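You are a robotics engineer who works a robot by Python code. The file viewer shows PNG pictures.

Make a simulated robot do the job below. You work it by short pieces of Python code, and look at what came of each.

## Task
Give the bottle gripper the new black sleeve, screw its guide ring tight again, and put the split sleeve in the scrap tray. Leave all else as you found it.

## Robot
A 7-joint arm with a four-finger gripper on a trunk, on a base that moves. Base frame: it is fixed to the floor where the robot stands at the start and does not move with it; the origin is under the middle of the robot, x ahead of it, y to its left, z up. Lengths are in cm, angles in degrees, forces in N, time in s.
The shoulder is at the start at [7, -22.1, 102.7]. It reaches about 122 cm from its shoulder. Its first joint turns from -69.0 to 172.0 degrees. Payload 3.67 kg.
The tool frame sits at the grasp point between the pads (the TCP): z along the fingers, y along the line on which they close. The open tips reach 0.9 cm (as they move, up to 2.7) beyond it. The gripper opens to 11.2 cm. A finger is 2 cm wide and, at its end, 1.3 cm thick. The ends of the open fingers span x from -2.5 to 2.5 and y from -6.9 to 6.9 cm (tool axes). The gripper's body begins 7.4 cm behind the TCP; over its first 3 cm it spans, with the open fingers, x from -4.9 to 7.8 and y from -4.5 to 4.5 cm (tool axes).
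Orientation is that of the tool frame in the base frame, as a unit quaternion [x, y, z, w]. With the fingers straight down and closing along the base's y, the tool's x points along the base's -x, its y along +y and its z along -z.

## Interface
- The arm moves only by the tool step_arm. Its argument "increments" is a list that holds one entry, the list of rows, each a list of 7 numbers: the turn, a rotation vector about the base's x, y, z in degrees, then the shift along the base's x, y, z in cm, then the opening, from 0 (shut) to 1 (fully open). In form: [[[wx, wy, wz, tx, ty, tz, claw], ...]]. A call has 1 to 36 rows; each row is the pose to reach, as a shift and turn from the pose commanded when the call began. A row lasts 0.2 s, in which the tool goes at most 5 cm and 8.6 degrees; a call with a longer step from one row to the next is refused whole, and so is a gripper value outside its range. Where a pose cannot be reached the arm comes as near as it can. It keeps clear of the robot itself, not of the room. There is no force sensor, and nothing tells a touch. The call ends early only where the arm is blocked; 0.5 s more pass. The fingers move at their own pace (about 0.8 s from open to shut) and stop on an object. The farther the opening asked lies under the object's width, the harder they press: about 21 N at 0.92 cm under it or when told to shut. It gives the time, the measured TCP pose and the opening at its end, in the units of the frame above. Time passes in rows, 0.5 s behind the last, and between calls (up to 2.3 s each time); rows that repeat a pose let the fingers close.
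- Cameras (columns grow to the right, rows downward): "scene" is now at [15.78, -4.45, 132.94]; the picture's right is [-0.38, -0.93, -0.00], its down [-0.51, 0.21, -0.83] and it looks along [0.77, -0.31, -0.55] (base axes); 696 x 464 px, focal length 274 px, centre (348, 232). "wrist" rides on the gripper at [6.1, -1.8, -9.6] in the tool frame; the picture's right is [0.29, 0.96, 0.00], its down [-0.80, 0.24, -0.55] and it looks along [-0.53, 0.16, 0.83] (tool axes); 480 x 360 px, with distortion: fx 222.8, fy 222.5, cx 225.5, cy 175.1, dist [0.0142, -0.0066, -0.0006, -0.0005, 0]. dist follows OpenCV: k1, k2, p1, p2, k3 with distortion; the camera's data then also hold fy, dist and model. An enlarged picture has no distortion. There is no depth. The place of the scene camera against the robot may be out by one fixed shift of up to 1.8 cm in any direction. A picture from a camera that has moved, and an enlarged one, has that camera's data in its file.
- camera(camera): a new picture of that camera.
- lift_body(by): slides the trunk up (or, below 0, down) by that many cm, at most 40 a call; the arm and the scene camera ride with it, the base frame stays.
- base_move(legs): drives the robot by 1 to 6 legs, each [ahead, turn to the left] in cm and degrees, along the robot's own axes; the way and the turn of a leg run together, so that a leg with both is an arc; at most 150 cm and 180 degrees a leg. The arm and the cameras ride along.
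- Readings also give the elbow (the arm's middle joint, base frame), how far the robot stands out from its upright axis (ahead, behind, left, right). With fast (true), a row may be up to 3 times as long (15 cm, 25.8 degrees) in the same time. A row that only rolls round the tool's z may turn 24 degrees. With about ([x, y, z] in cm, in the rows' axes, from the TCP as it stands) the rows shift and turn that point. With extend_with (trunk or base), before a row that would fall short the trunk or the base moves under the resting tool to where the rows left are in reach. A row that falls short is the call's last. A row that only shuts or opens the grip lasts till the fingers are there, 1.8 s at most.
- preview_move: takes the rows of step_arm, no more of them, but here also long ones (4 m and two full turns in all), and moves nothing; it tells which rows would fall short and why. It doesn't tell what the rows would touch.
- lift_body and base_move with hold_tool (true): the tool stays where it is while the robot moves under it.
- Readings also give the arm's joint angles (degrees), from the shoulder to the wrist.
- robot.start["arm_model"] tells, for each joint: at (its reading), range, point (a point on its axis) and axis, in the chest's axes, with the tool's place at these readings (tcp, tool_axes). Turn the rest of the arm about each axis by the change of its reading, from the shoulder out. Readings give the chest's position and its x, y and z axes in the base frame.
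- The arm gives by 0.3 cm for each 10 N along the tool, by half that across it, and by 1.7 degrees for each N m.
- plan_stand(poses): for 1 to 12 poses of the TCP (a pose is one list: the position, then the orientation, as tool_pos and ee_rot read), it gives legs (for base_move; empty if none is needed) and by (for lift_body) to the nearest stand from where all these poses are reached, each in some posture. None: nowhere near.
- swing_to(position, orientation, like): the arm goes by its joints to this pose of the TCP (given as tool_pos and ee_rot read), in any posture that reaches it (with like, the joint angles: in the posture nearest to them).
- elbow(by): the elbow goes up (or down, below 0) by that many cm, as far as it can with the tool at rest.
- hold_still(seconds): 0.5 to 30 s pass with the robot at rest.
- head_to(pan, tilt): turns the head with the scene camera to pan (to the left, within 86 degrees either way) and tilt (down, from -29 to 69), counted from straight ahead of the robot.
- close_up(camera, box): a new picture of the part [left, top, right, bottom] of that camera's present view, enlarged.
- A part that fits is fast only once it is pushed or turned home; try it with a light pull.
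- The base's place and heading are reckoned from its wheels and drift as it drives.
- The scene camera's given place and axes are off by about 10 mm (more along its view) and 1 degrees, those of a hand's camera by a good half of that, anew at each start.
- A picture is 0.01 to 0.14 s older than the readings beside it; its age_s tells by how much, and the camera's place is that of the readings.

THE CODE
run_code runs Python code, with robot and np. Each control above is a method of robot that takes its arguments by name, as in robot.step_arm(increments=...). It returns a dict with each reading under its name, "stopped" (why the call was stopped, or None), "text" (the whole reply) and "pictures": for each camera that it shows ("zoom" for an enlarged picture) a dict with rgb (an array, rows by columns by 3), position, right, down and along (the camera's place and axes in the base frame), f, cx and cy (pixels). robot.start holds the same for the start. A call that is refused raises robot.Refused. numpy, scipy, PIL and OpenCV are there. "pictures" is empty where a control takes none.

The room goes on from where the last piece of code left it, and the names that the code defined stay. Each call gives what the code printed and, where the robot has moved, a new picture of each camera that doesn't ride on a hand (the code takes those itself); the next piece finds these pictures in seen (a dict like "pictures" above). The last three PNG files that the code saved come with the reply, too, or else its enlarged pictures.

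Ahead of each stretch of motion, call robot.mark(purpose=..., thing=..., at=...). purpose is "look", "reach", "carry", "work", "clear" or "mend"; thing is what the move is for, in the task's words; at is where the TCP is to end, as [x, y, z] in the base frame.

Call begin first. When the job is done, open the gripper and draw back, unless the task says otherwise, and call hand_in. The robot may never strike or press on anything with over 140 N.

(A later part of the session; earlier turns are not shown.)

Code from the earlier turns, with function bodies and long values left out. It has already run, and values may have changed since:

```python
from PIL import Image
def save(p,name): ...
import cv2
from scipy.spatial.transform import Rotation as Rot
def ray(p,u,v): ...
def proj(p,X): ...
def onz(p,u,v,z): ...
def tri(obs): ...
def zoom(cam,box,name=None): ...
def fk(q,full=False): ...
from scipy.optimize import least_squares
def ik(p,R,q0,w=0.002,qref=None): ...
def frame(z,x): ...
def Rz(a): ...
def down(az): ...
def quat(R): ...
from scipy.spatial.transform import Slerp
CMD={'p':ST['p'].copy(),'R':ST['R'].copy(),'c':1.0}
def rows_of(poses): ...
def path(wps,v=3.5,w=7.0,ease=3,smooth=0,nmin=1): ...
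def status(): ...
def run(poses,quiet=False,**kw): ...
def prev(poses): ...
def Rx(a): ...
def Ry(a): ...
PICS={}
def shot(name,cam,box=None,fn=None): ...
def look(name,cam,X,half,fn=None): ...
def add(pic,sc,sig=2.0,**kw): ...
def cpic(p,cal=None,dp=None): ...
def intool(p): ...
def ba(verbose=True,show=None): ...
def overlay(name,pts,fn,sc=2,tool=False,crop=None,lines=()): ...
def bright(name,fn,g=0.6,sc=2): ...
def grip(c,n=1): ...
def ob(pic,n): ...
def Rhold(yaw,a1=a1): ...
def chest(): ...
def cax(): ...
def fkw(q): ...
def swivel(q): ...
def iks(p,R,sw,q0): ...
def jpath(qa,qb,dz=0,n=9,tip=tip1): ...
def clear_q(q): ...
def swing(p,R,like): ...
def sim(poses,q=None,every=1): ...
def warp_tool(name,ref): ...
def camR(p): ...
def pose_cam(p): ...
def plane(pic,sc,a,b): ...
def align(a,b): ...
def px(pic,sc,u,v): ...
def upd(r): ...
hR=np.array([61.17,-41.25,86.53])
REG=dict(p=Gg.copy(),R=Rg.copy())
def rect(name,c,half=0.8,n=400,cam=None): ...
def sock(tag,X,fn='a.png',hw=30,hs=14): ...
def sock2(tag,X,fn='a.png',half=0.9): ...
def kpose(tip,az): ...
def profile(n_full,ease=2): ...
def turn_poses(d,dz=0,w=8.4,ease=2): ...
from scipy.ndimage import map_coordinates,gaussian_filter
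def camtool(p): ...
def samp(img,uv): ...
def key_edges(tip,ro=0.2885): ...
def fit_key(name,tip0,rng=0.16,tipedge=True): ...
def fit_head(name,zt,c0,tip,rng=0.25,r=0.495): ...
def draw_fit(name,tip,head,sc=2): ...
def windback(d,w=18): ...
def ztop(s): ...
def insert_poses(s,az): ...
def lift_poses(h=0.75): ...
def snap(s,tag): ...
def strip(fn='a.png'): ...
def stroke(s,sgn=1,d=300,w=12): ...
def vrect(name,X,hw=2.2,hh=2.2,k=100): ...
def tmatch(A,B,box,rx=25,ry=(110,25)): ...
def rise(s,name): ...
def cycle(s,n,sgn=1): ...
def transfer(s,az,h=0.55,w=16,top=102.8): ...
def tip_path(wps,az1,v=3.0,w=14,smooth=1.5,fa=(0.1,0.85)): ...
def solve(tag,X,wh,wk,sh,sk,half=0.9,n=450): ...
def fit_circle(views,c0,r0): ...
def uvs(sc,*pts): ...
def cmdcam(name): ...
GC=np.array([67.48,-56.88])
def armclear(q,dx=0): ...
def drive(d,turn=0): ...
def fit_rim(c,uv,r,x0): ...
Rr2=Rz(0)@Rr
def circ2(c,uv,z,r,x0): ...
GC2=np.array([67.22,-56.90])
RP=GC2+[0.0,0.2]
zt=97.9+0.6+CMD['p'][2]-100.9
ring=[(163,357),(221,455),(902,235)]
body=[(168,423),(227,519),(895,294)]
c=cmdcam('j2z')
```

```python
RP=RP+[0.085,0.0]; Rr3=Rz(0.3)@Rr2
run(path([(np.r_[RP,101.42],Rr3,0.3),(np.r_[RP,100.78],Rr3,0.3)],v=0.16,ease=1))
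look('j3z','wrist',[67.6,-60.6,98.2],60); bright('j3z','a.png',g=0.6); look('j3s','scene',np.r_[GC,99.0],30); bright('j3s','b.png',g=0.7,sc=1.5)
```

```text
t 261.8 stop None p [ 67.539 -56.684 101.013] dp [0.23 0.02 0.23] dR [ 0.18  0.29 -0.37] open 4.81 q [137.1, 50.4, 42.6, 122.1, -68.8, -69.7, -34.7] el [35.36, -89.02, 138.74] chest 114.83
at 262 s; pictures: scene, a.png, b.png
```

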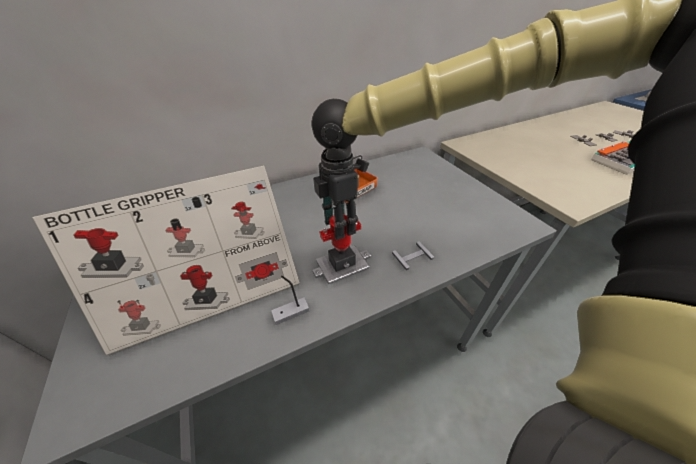

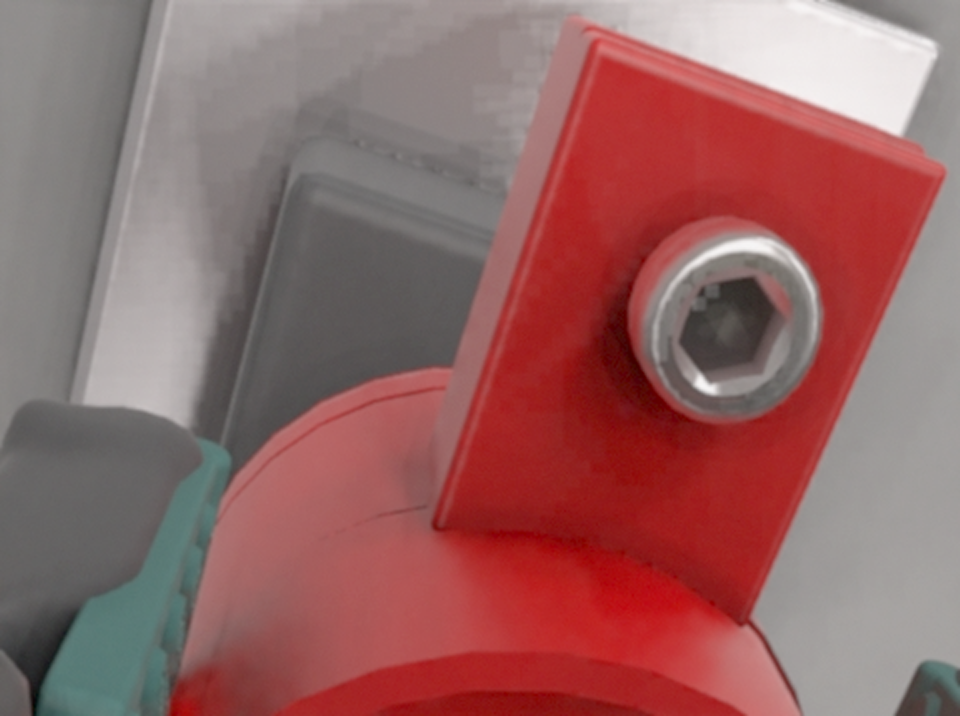

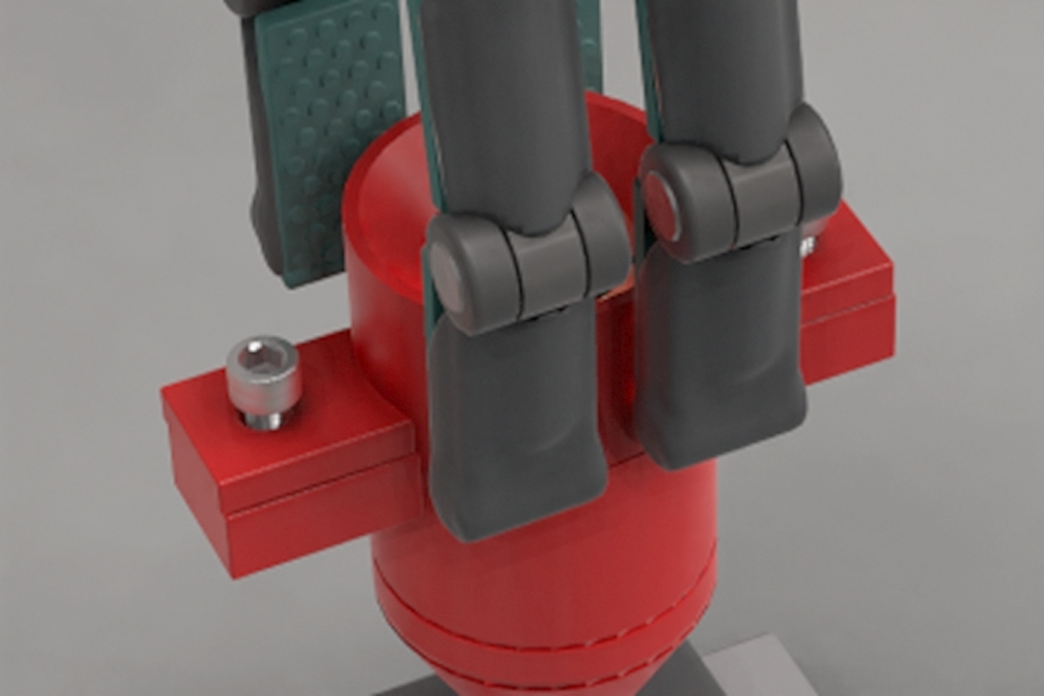

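```python
RP2=RP+[0.0,-0.07]; Rr3=Rz(0.05)@Rr2
run([(np.r_[RP,100.97],Rr3,0.3),(np.r_[RP2,100.97],Rr3,0.3),(np.r_[RP2,100.95],Rr3,0.3),(np.r_[RP2,100.84],Rr3,0.3)]); RP=RP2
look('j4z','wrist',[67.6,-60.6,98.2],60); bright('j4z','a.png',g=0.6); look('j4s','scene',np.r_[GC,99.0],30); bright('j4s','b.png',g=0.7,sc=1.5)
```

```text
t 262.8 stop None p [ 67.468 -56.765 101.012] dp [0.16 0.   0.17] dR [ 0.21  0.35 -0.14] open 4.81 q [137.2, 50.4, 42.6, 122.0, -68.8, -69.7, -34.8] el [35.36, -89.02, 138.74] chest 114.83
at 263 s; pictures: scene, a.png, b.png
```

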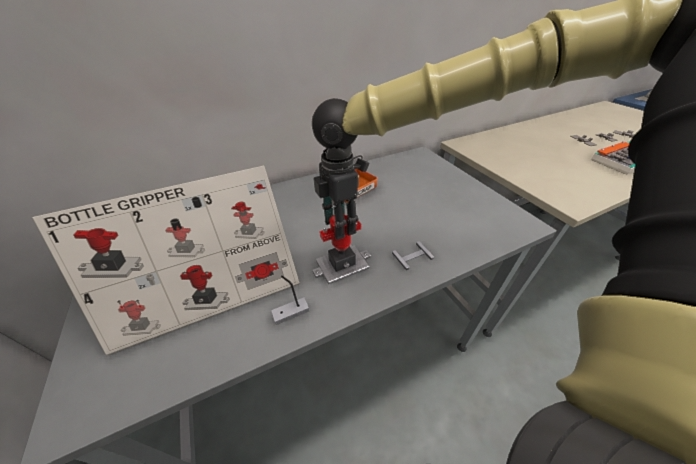

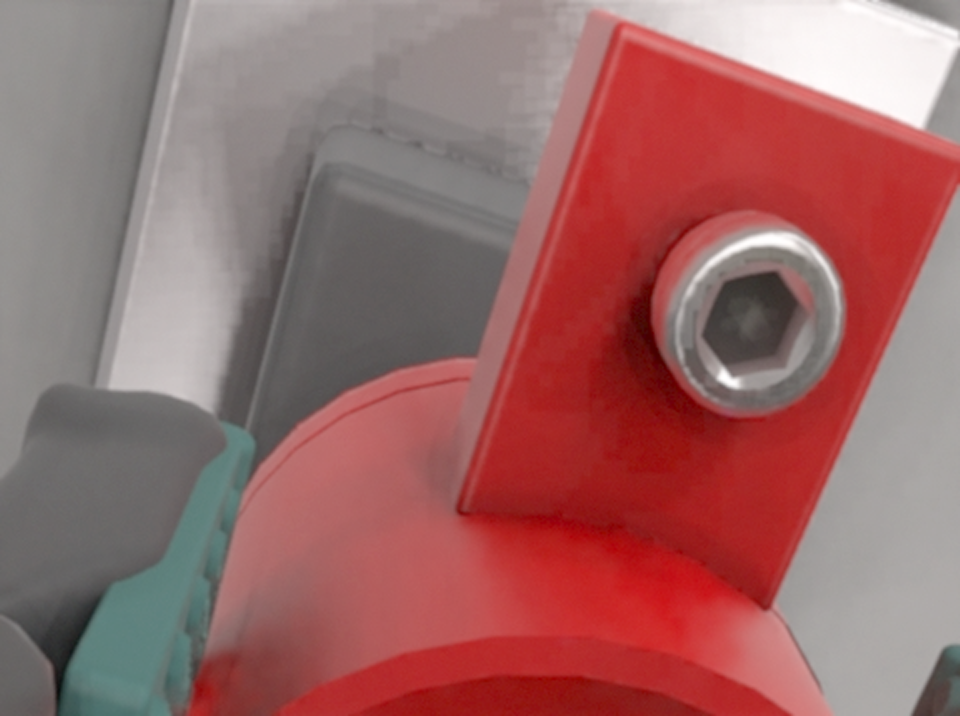

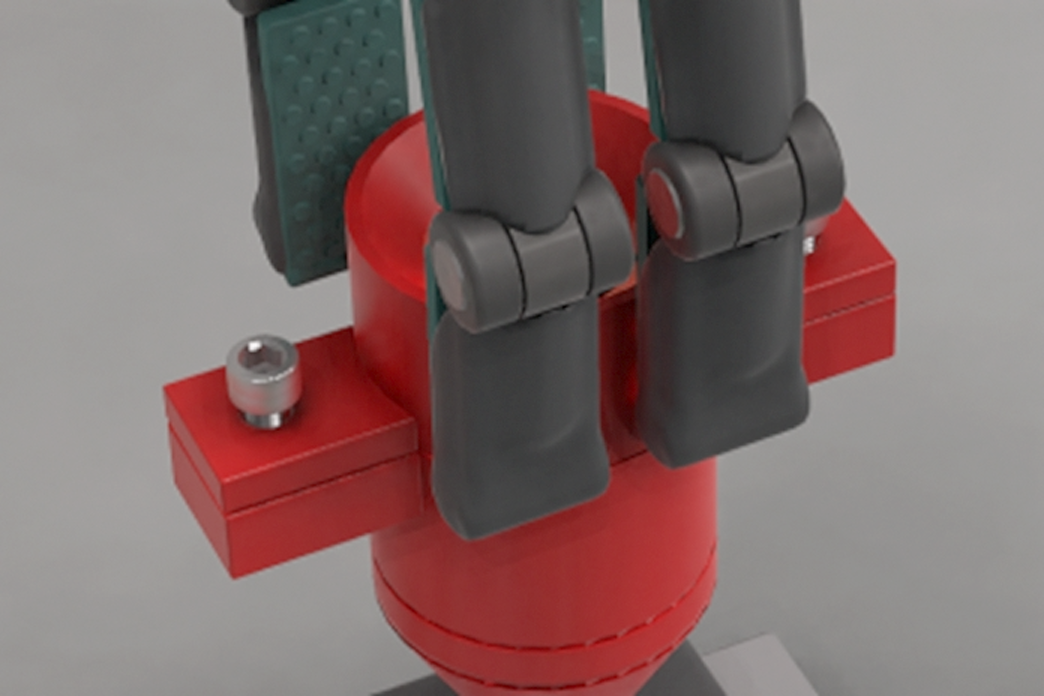

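```python
robot.mark(purpose='clear',thing='guide ring seated on the bottle gripper',at=[67.4,-56.8,106.5])
run([(CMD['p'].copy(),CMD['R'].copy(),c) for c in (0.44,0.5,0.56)],quiet=True)
CMD['p']=CMD['p']+[0.21,-0.03,0]; SH=np.array([-0.03,-0.08,0])
Gg2=REG['p']+SH+[-0.08,0.05,0]; Rg=REG['R']; axk=Rg[:,2]
robot.mark(purpose='reach',thing='hex key parked in the holder block',at=list(map(float,Gg2)))
P=path([(CMD['p']+[0,0,5.8],None,0.56),([65,-47.5,106],Slerp([0,1],Rot.from_matrix([CMD['R'],Rg]))(0.6).as_matrix(),0.32),(Gg2-5*axk,Rg,0.2)],smooth=1.2); prev(P); run(P)
look('k1w','wrist',hR+[0.5,0,4.5],90); look('k1s','scene',hR+[1.5,0.3,7],46); look('k1g','scene',np.r_[GC,99],28); bright('k1g','c.png',g=0.8,sc=1.5)
top=Gg2+Rg@[1.6,0,1.0]; sdk=-Rg[:,0]
overlay('k1w',[top+7.6*axk,top+sdk*3.3],'a.png',lines=[[top+7.6*axk,top,top+3.3*sdk]]); overlay('k1s',[],'b.png',sc=1.5,lines=[[top+7.6*axk,top,top+3.3*sdk]])
```

```text
every row is in reach
t 267.6 stop None p [ 63.764 -40.519 100.01 ] dp [-0.07  0.04  0.06] dR [ 0.19 -0.09 -0.17] open 2.22 q [140.7, 27.3, 40.3, 125.2, -54.0, -55.7, 42.4] el [43.57, -73.13, 149.72] chest 114.78
at 268 s; pictures: scene, c.png, a.png, b.png
```

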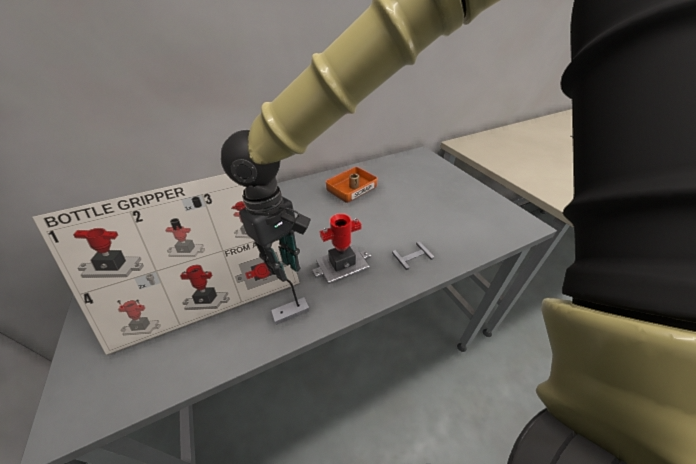

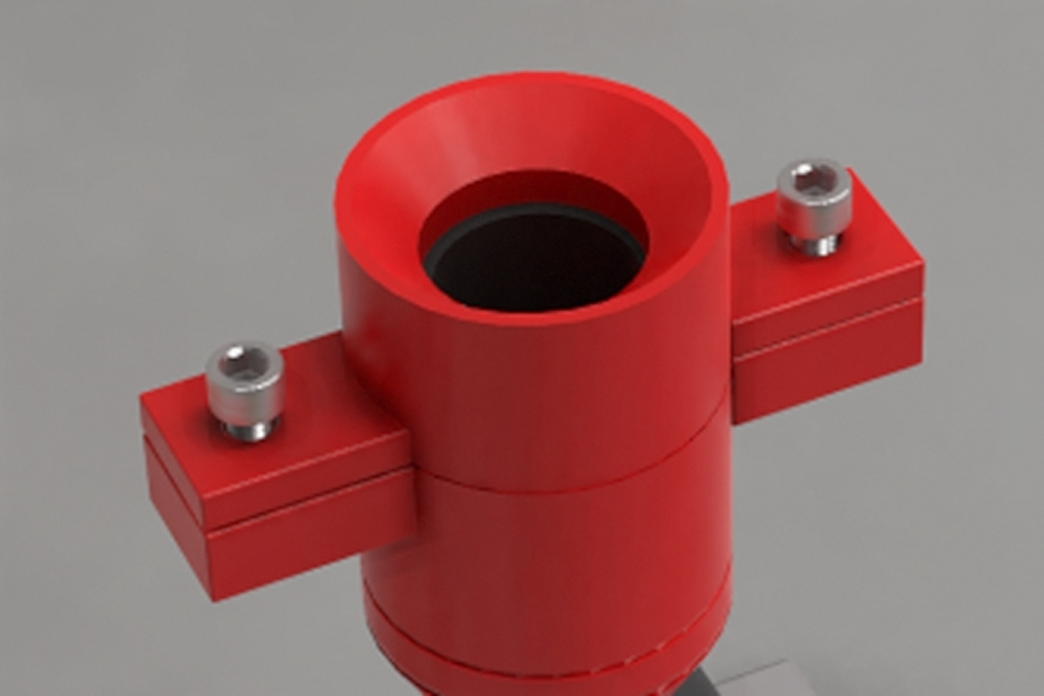

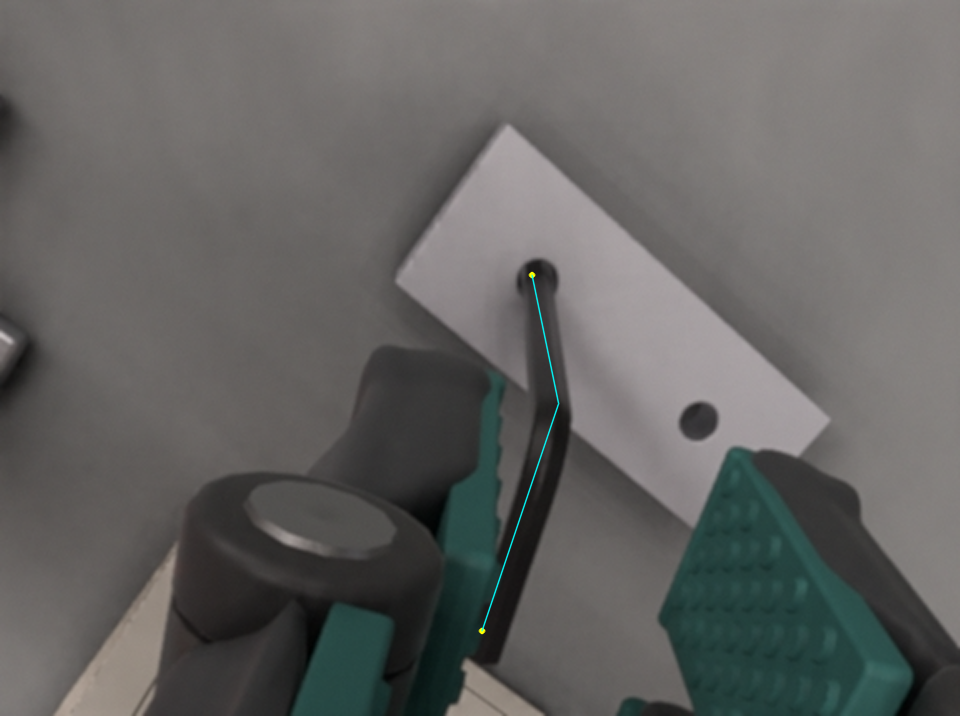

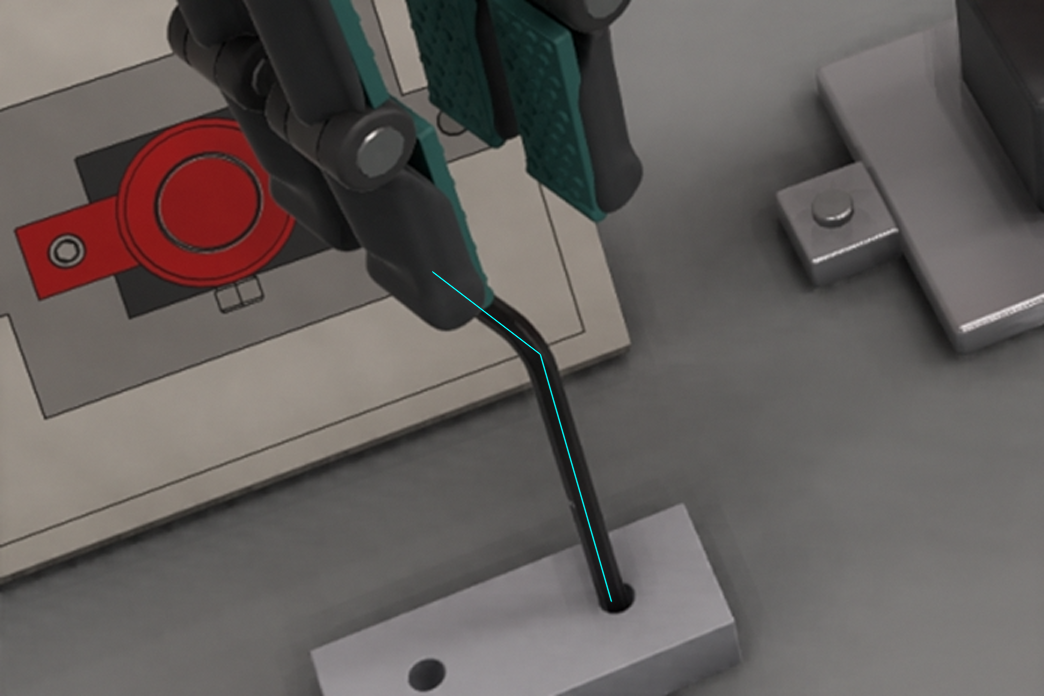

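```python
X=np.r_[GC,98.3]; A=vrect('Vg',X,6,4.6,100); B=vrect('k1g',X,6,4.6,100)
Image.fromarray((255*(np.vstack([A[330:920],B[330:920]])/255)**0.7).astype(np.uint8)).save('a.png')
for nme,box in dict(ringtop=(380,30,820,200),earL_top=(70,520,190,600),earL_bot=(140,800,300,900),earR_top=(1000,200,1130,300),earR_bot=(1020,470,1140,560)).items(): print(nme,tmatch(A,B,box,rx=25,ry=(25,20)))
Image.fromarray(A).save('b.png')
```

```text
ringtop (array([ 9, -5]), 0.9888821840286255)
earL_top (array([10, -7]), 0.9922465085983276)
earL_bot (array([11,  0]), 0.9962217807769775)
earR_top (array([ 8, -6]), 0.9878920912742615)
earR_bot (array([10, -1]), 0.9982775449752808)
at 268 s; pictures: a.png, b.png
```

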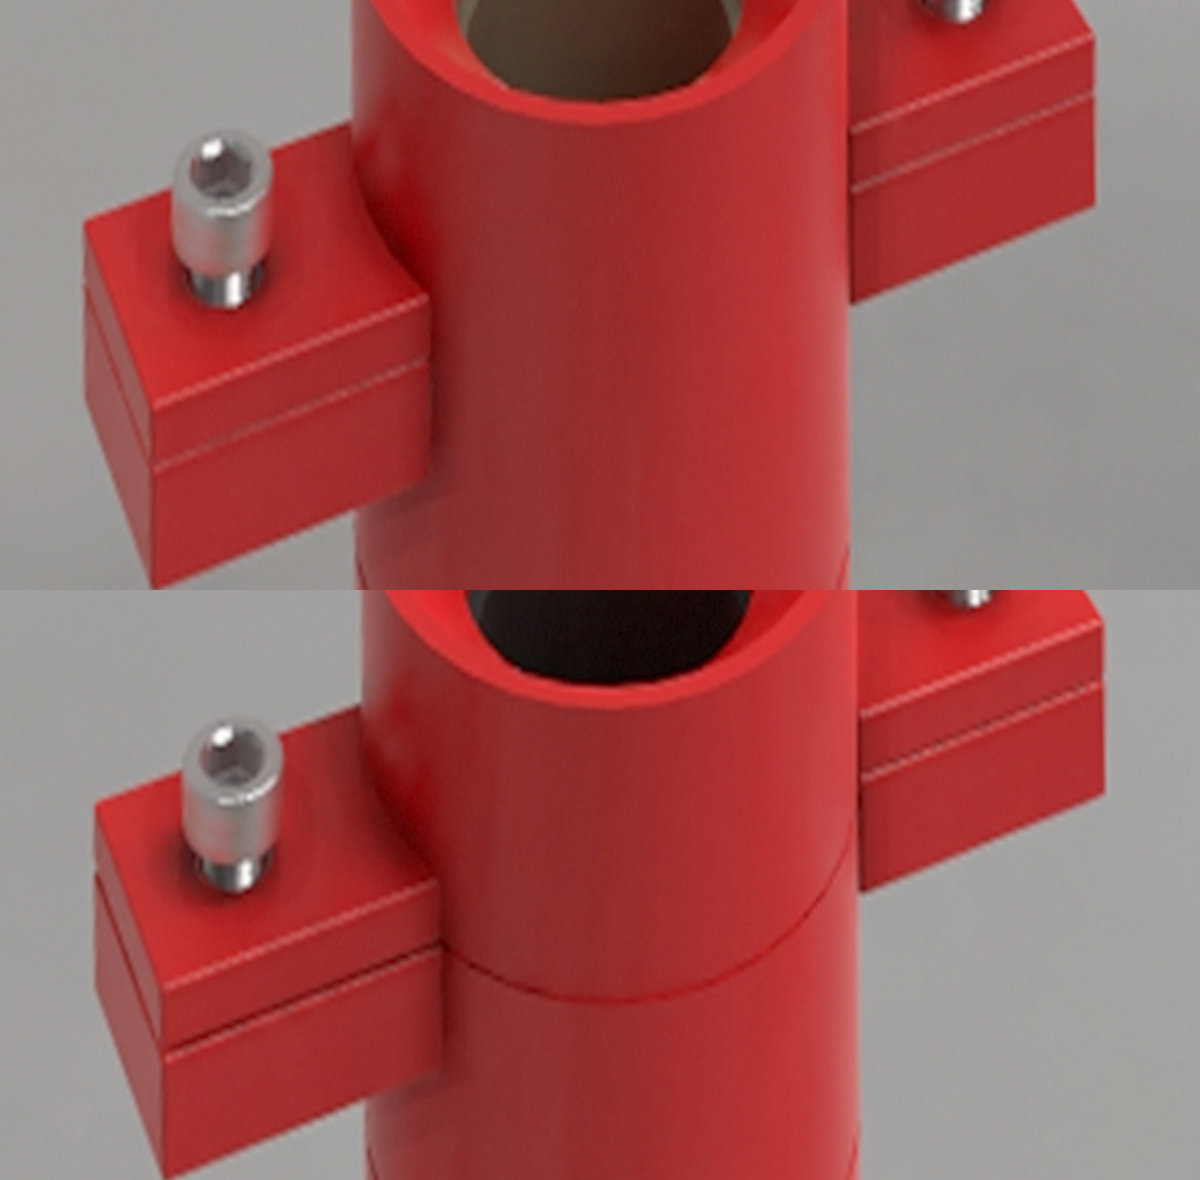

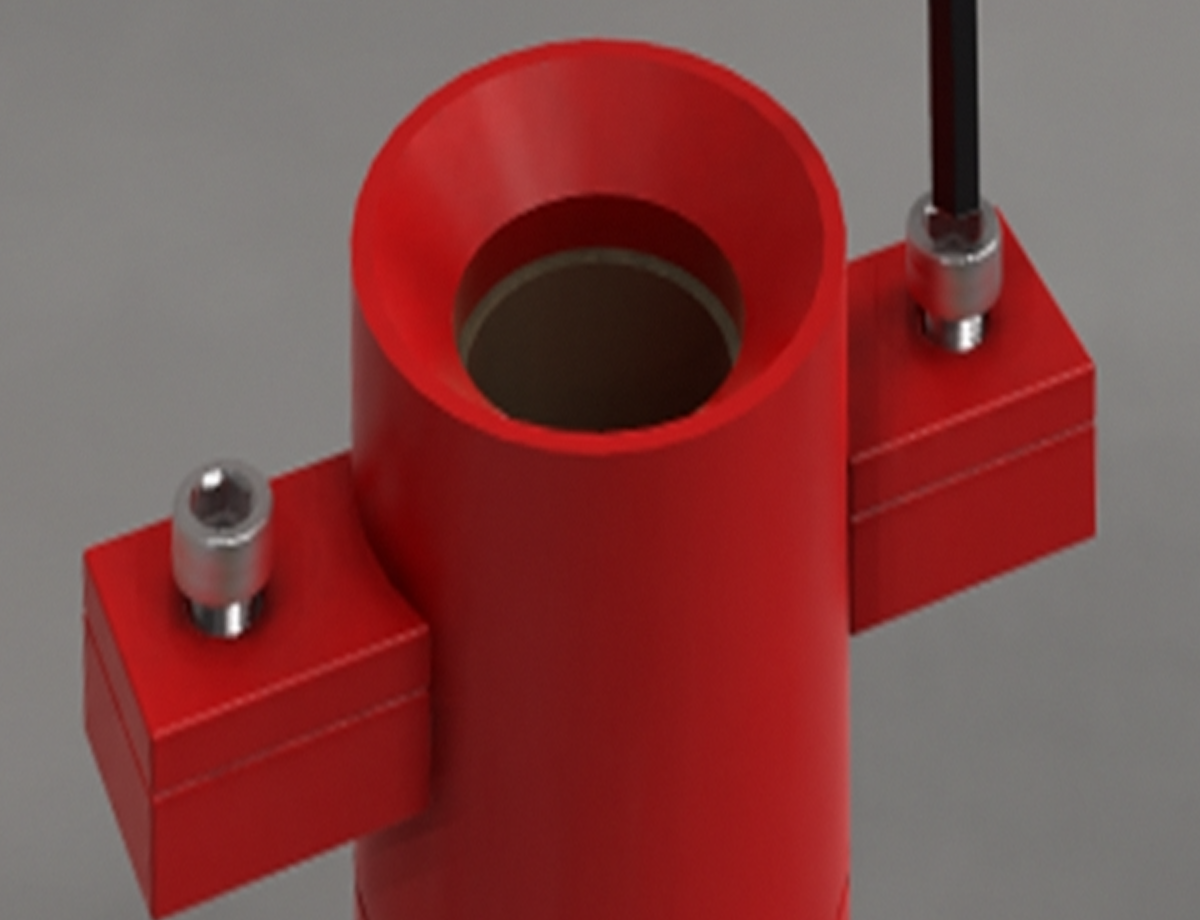

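```python
def rect2(name,c,hx,hy,k=200,cam=None):
    p=cam or cmdcam(name); Rg_=Rz(-6.4)
    X,Y=np.meshgrid(np.arange(hx*k,-hx*k,-1)/k,np.arange(hy*k,-hy*k,-1)/k,indexing='ij'); P=np.stack([X,Y,0*X],-1)@Rg_.T+c
    uv=proj(p,P).astype(np.float32); return cv2.remap(PICS[name]['rgb'],uv[...,0],uv[...,1],cv2.INTER_CUBIC)
ims=[]
for n,c0 in (('Zw0',[67.2,-59.9,98.5]),('j3z',[66.95,-59.95,98.5]),('j4z',[66.95,-59.95,98.5])):
    ims.append(rect2(n,np.array(c0),2.6,2.6,90))
Image.fromarray((255*(np.hstack(ims)/255)**0.7).astype(np.uint8)).save('a.png')
for n in ('Zw0','j3z','j4z'): print(n,PICS[n]['cp'],cmdcam(n)['position'])
bright('Zw0','b.png',g=0.6)
```

```text
Zw0 [ 67.48 -56.88 100.9 ] [ 69.301 -62.547 109.736]
j3z [ 67.305 -56.7   100.78 ] [ 69.155 -62.358 109.616]
j4z [ 67.305 -56.77  100.84 ] [ 69.131 -62.436 109.676]
at 268 s; pictures: a.png, b.png
```

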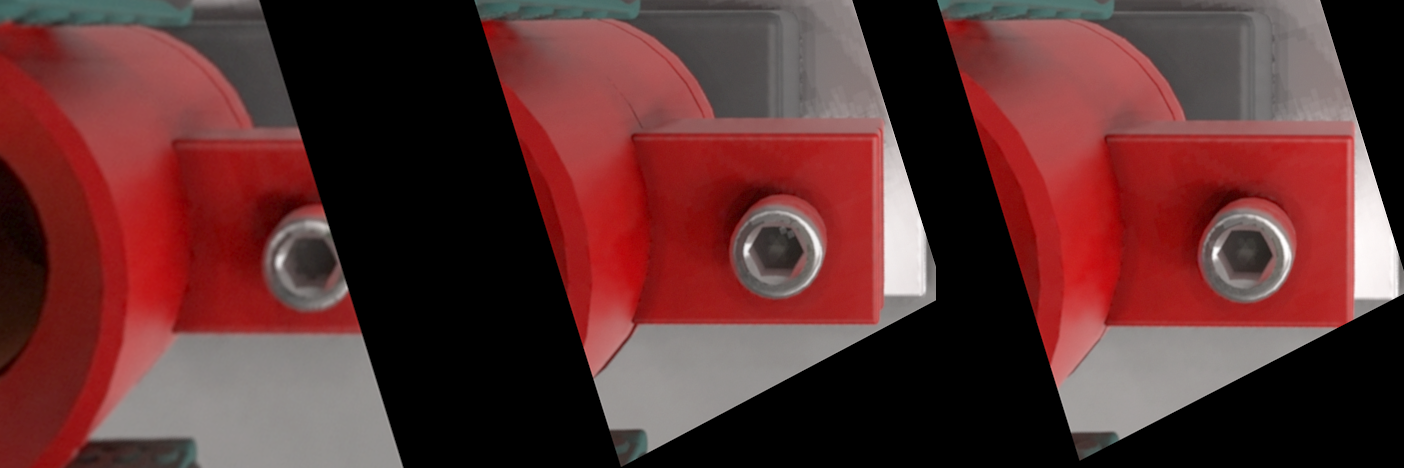

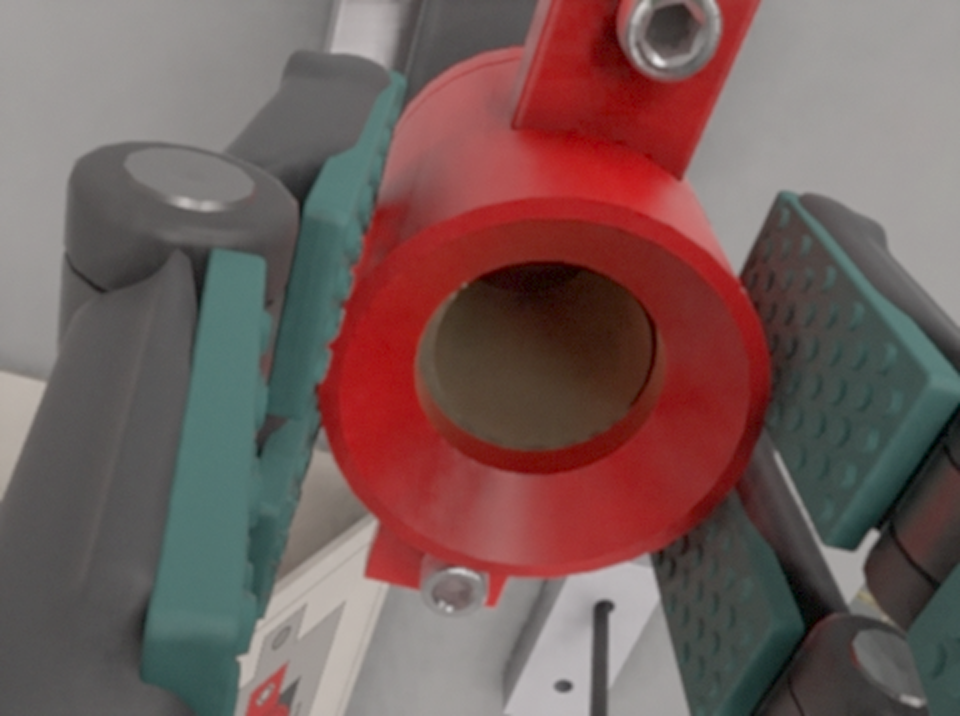

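```python
GC3=np.array([67.43,-56.92]); Rp=down(195.7)
robot.mark(purpose='work',thing='guide ring: press it home',at=[GC3[0],GC3[1],102.6])
P=path([([64.8,-46,105],Rp,0.25),(np.r_[GC3+[0,1.5],105.6],Rp,0.28),(np.r_[GC3,103.7],Rp,0.28)],smooth=1.0,v=3.2); run(P,quiet=True)
look('m0s','scene',np.r_[GC,99],28)
run(path([(np.r_[GC3,102.55],Rp,0.28)],v=0.25,ease=1)+[(np.r_[GC3,102.55],Rp,0.28)])
look('m1s','scene',np.r_[GC,99],28); bright('m1s','a.png',g=0.8,sc=1.5)
def gap(n):
    B=vrect(n,X,6,4.6,100); A=vrect('Vg',X,6,4.6,100); m=lambda b:tmatch(A,B,b,rx=25,ry=(25,20))[0]
    return dict(left=m((70,520,190,600))-m((140,800,300,900)),right=m((1030,300,1130,400))-m((1020,470,1140,560)))
X=np.r_[GC,98.3]
for n in ('k1g','m0s','m1s'): print(n,gap(n))
```

```text
t 271.4 stop None p [ 67.388 -56.915 103.478] dp [-0.04  0.    0.93] dR [-0.04 -0.14 -0.1 ] open 3.15 q [147.3, 43.4, 31.5, 121.6, -60.6, -62.9, 28.2] el [33.87, -84.74, 145.88] chest 114.58
k1g {'left': array([-1, -7]), 'right': array([-1, -3])}
m0s {'left': array([-1, -7]), 'right': array([-1, -3])}
m1s {'left': array([-1, -6]), 'right': array([ 0, -2])}
at 271 s; pictures: scene, a.png
```

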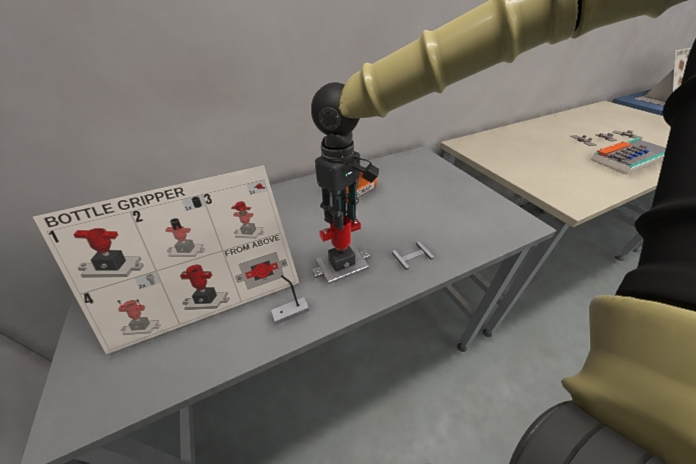

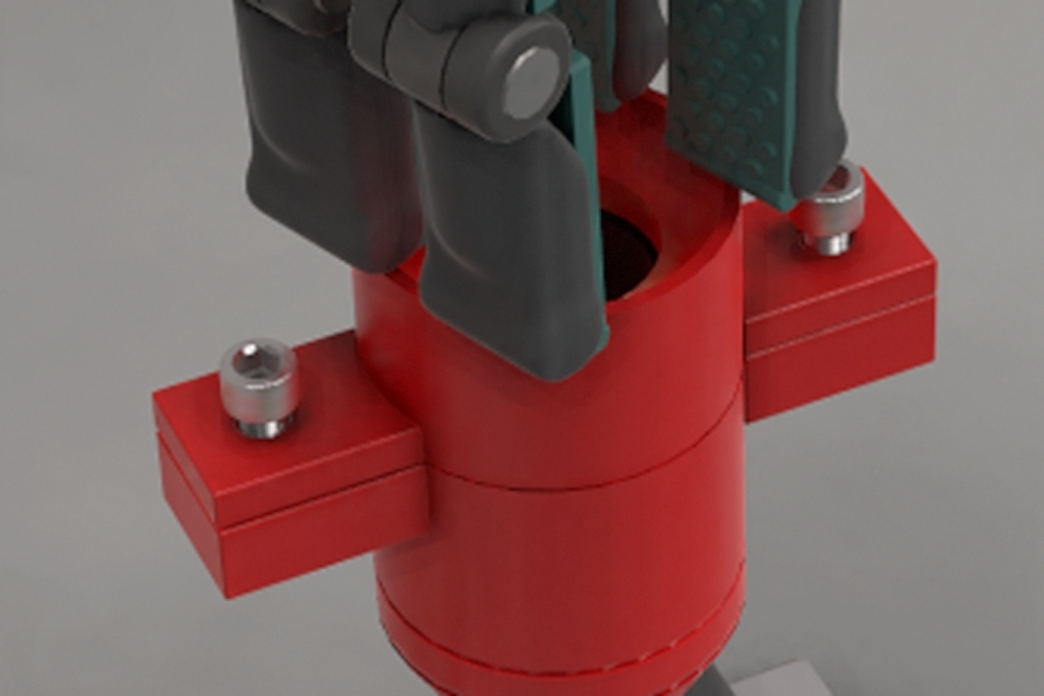

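```python
A=vrect('Vg',X,2.8,4.6,160); B=vrect('k1g',X+[0,0,0],2.8,4.6,160)
B=np.roll(B,-17,axis=1)
Image.fromarray((255*(np.hstack([A[250:760],B[250:760]])/255)**0.5).astype(np.uint8)).resize((1434,408)).save('a.png')
def edge_circle(name,cam,c0,r,dr=0.12,n=72,arc=None,sign=1):
    """points of strongest radial edge round a level circle -> pixel list"""
    g=gaussian_filter(np.log(PICS[name]['rgb'].astype(float)+6).sum(2),1.3); out=[]
    for a in (np.radians(np.arange(n)*360/n) if arc is None else np.radians(np.linspace(*arc,n))):
        rr=r+np.linspace(-dr,dr,49); P=np.array(c0)+rr[:,None]*[np.cos(a),np.sin(a),0]; uv=proj(cam,P); v=samp(g,uv); d=sign*np.gradient(v); i=np.argmax(d[2:-2])+2; out.append(tuple(uv[i]))
    return out
def robust_circle(views,x0):
    f=lambda x:[np.linalg.norm(onz(c,u,v,x[2])[:2]-x[:2])-x[3] for c,uv in views for u,v in uv]
    s=least_squares(f,x0,loss='soft_l1',f_scale=0.01); return s.x,np.median(np.abs(s.fun))
def anchor(name,cam,pts):
    """shift the camera so that the body's two holes fall on fixed places"""
    H=np.array([[67.89,-52.90,97.9],[66.99,-60.84,97.9]]); d=np.mean([h-onz(cam,*uv,97.9) for h,uv in zip(H,pts)],0); q=dict(cam); q['position']=cam['position']+d; return q
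for tag,wn,wp_,sn,sp in (('old','b1w',uvs(2,(455,560),(634,56)),'a1g',uvs(1.5,(252,397),(810,213))),('new','h2w',uvs(2,(433,532),(630,9)),'i1g',uvs(1.5,(253,402),(805,220)))):
    cw=anchor(wn,cmdcam(wn),wp_); cs=anchor(sn,cpic(PICS[sn]),sp); c0=[67.44,-56.87,99.35]
    print(tag,robust_circle([(cw,edge_circle(wn,cw,c0,1.33,0.16)),(cs,edge_circle(sn,cs,c0,1.33,0.16))],np.r_[c0,1.33]), 'scene only, z fixed',circ2(cs,edge_circle(sn,cs,c0,1.33,0.16),99.35,1.33,c0[:2])[0],'wrist only',circ2(cw,edge_circle(wn,cw,c0,1.33,0.16),99.35,1.33,c0[:2])[0])
```

```text
old (array([ 67.456, -56.86 ,  99.297,   1.323]), np.float64(0.009400369608210557)) scene only, z fixed [ 67.411 -56.819] wrist only [ 67.455 -56.894]
new (array([ 67.432, -56.867,  99.311,   1.321]), np.float64(0.005378232021844287)) scene only, z fixed [ 67.388 -56.846] wrist only [ 67.458 -56.888]
at 271 s; pictures: a.png
```

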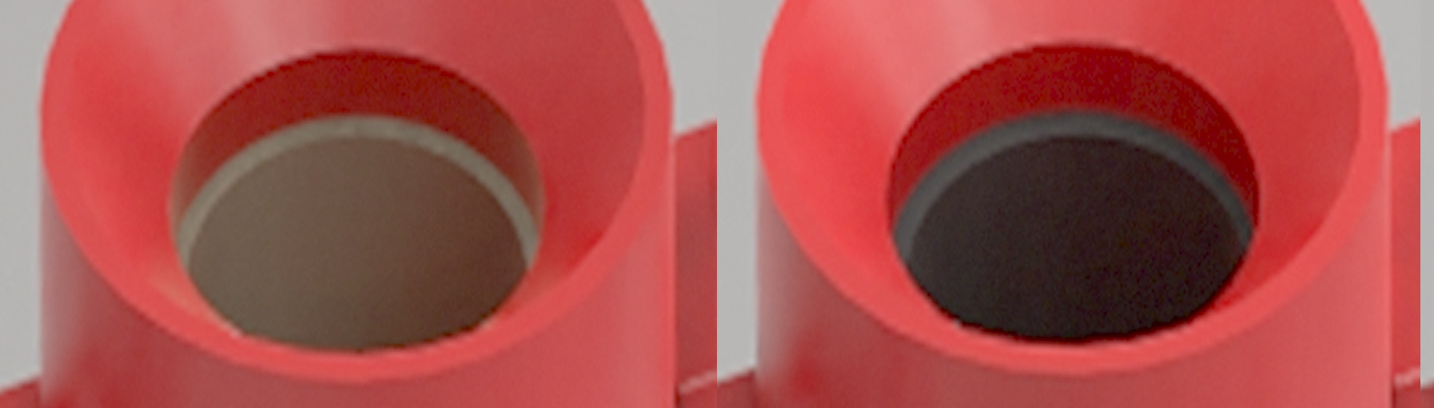

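```python
run(path([(np.r_[GC3,101.9],Rp,0.28)],v=0.22,ease=1)+[(np.r_[GC3,101.9],Rp,0.28)])
look('m2s','scene',np.r_[GC,99],28); print(gap('m2s')); bright('m2s','a.png',g=0.8,sc=1.5)
```

```text
t 272.5 stop None p [ 67.344 -56.898 103.501] dp [-0.09  0.02  1.6 ] dR [-0.2  -0.32 -0.06] open 3.22 q [147.4, 43.2, 31.3, 121.7, -60.8, -62.6, 28.3] el [33.74, -84.81, 146.05] chest 114.65
{'left': array([ 0, -6]), 'right': array([-1, -2])}
at 273 s; pictures: scene, a.png
```

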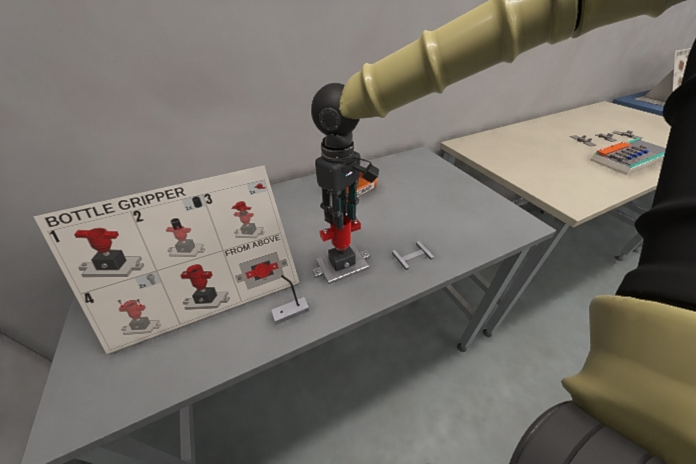

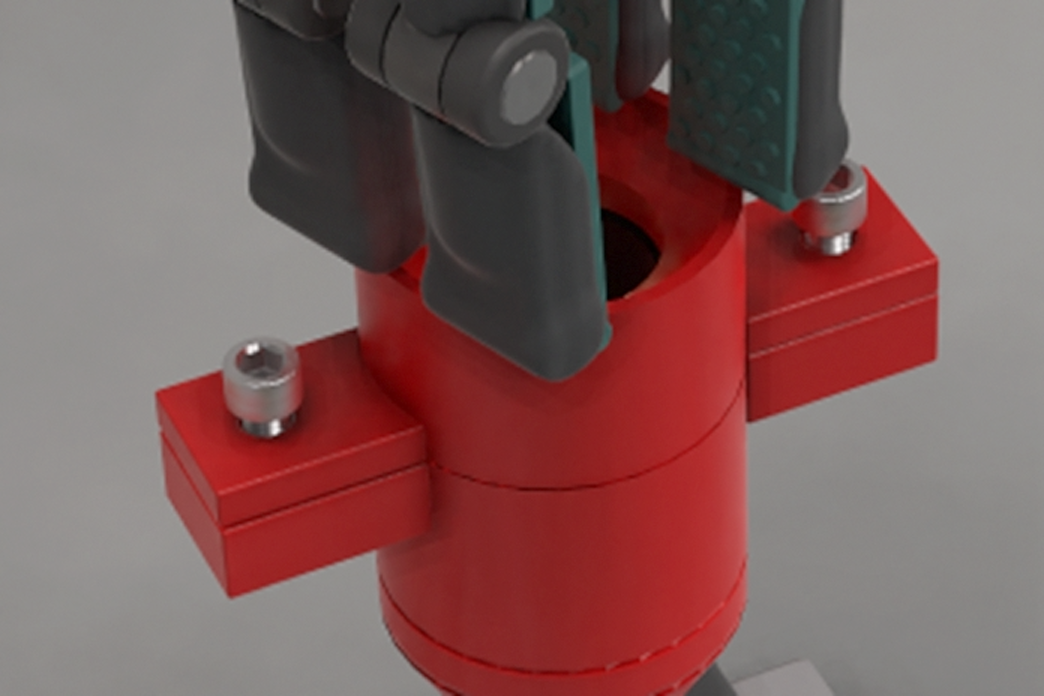

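```python
def keypose(name,hole,tipuv):
    c=cmdcam(name); h=onz(c,*uvs(2,hole)[0],86.53); o,d=ray(c,*uvs(2,tipuv)[0])
    L=np.hypot(7.6,3.3); t=least_squares(lambda t:np.linalg.norm(o+t[0]*d-h)-L,[14.]).x[0]; X_=o+t*d; v=X_-h
    return h,X_,np.degrees(np.arctan2(np.hypot(*v[:2]),v[2])-np.arctan2(3.3,7.6)),np.degrees(np.arctan2(v[1],v[0]))
print(keypose('Lw',(537,284),(488,648))); print(keypose('k1w',(537,279),(482,659)))
bright('k1w','a.png',g=0.6)
n1=plane('k1s',1.5,(540,405),(601,600))+plane('k1s',1.5,(563,390),(628,596)); print(n1/2,np.degrees(np.arcsin(n1@axk/2)))
```

```text
(array([ 61.135, -41.054,  86.53 ]), array([ 65.117, -40.007,  93.72 ]), np.float64(6.324339351494365), np.float64(14.732872882903107))
(array([ 61.257, -41.161,  86.53 ]), array([ 65.498, -39.954,  93.545]), np.float64(8.680551502509731), np.float64(15.877472865346567))
[ 0.181  0.982 -0.043] 0.9043847589462849
at 273 s; pictures: a.png
```

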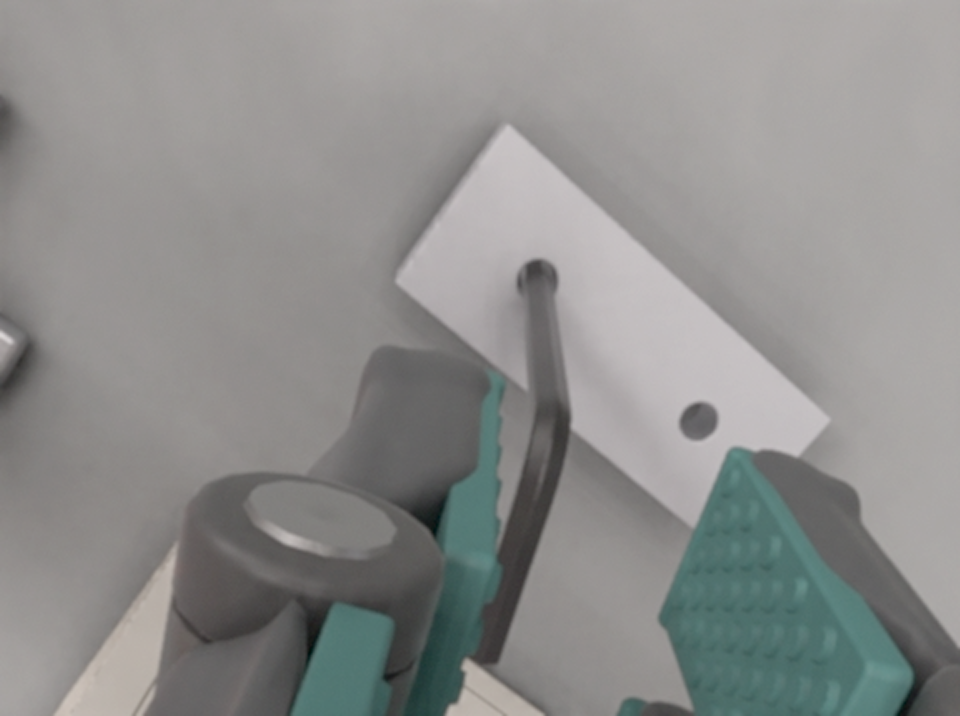

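```python
az_=np.radians(15.7); le=np.radians(6.8); hd=np.array([np.cos(az_),np.sin(az_),0])
axk=-(hd*np.sin(le)+np.array([0,0,np.cos(le)])); Rg=frame(axk,-hd); top=np.array([61.34,-41.14,86.53])-axk*7.6; Gg2=top-Rg@[1.6,0,1.0]; print(Gg2)
robot.mark(purpose='reach',thing='hex key parked in the holder block',at=list(map(float,Gg2)))
P=path([(np.r_[GC3,105.6],Rp,0.28),([65.3,-47,104.8],Rp,0.22),(Gg2-5*axk,Rg,0.18),(Gg2-2.5*axk,Rg,0.16)],smooth=1.0,v=3.0); run(P)
look('n1w','wrist',hR+[0.5,0,4.5],90); look('n1g','scene',np.r_[GC,99],28); print(gap('n1g'))
overlay('n1w',[top+7.6*axk,top-Rg[:,0]*3.3],'a.png',lines=[[top+7.6*axk,top,top-3.3*Rg[:,0]]])
```

```text
[ 63.85  -40.435  94.88 ]
t 275.9 stop None p [ 64.082 -40.286  97.485] dp [-0.05  0.07  0.12] dR [ 0.15 -0.01  0.05] open 1.81 q [138.3, 25.2, 39.3, 124.2, -54.2, -55.1, 42.4] el [45.66, -71.77, 148.58] chest 114.62
{'left': array([-1, -8]), 'right': array([ 0, -2])}
at 276 s; pictures: scene, a.png
```

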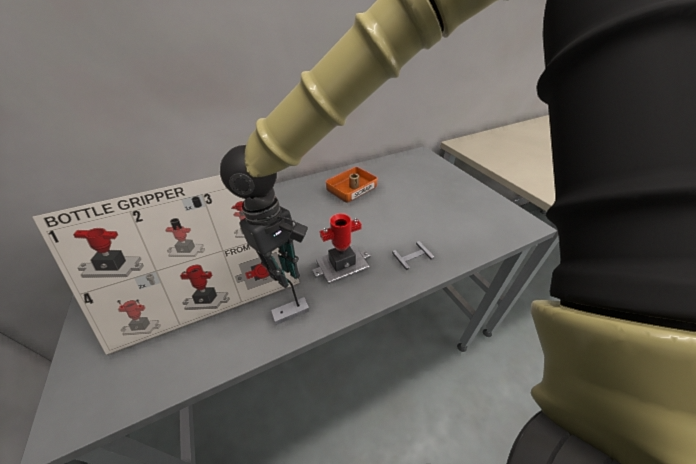

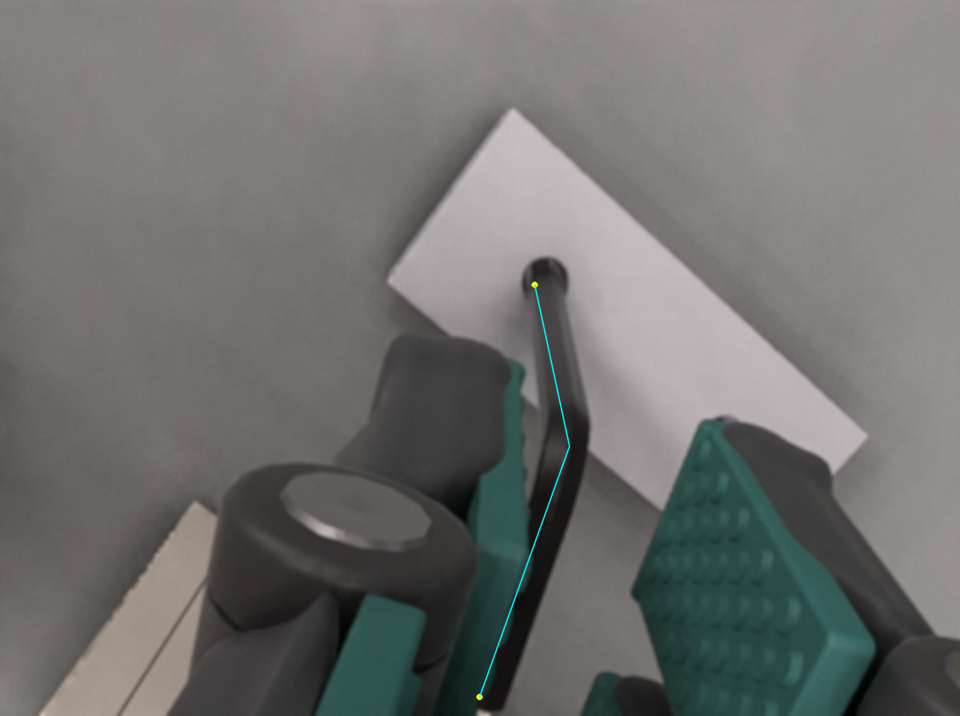

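```python
h=onz(cmdcam('n1w'),*uvs(2,(545,279))[0],86.53); dy=(h-np.array([61.34,-41.14,86.53]))@Rg[:,1]; print(h,dy)
Gg2=Gg2+Rg[:,1]*dy
run(path([(Gg2,Rg,0.13)],v=1.3),quiet=True)
run([(Gg2,Rg,0.09),(Gg2,Rg,0.06),(Gg2,Rg,0.0)])
REG2=dict(p=Gg2.copy(),R=Rg.copy())
# socket orientations from the scene picture
for s,Xs in (('L',[67.93,-52.95,99.45]),('R',[67.02,-60.93,99.45])): look('n2'+s,'scene',Xs,12)
Image.fromarray(np.hstack([rect('n2L',[67.93,-52.95,99.45],0.9,450),rect('n2R',[67.02,-60.93,99.45],0.9,450),rect('j4z',[66.8,-60.87,99.45],0.9,450,cam=cmdcam('j4z'))])).save('a.png')
```

```text
[ 61.223 -41.157  86.53 ] 0.015469445008899838
t 278.4 stop None p [ 63.893 -40.5    95.006] dp [ 0.05 -0.08  0.13] dR [ 0.18  0.1  -0.1 ] open 0.49 q [136.5, 24.6, 38.3, 124.7, -56.3, -52.9, 43.7] el [46.96, -71.11, 147.57] chest 114.66
at 278 s; pictures: scene, a.png
```

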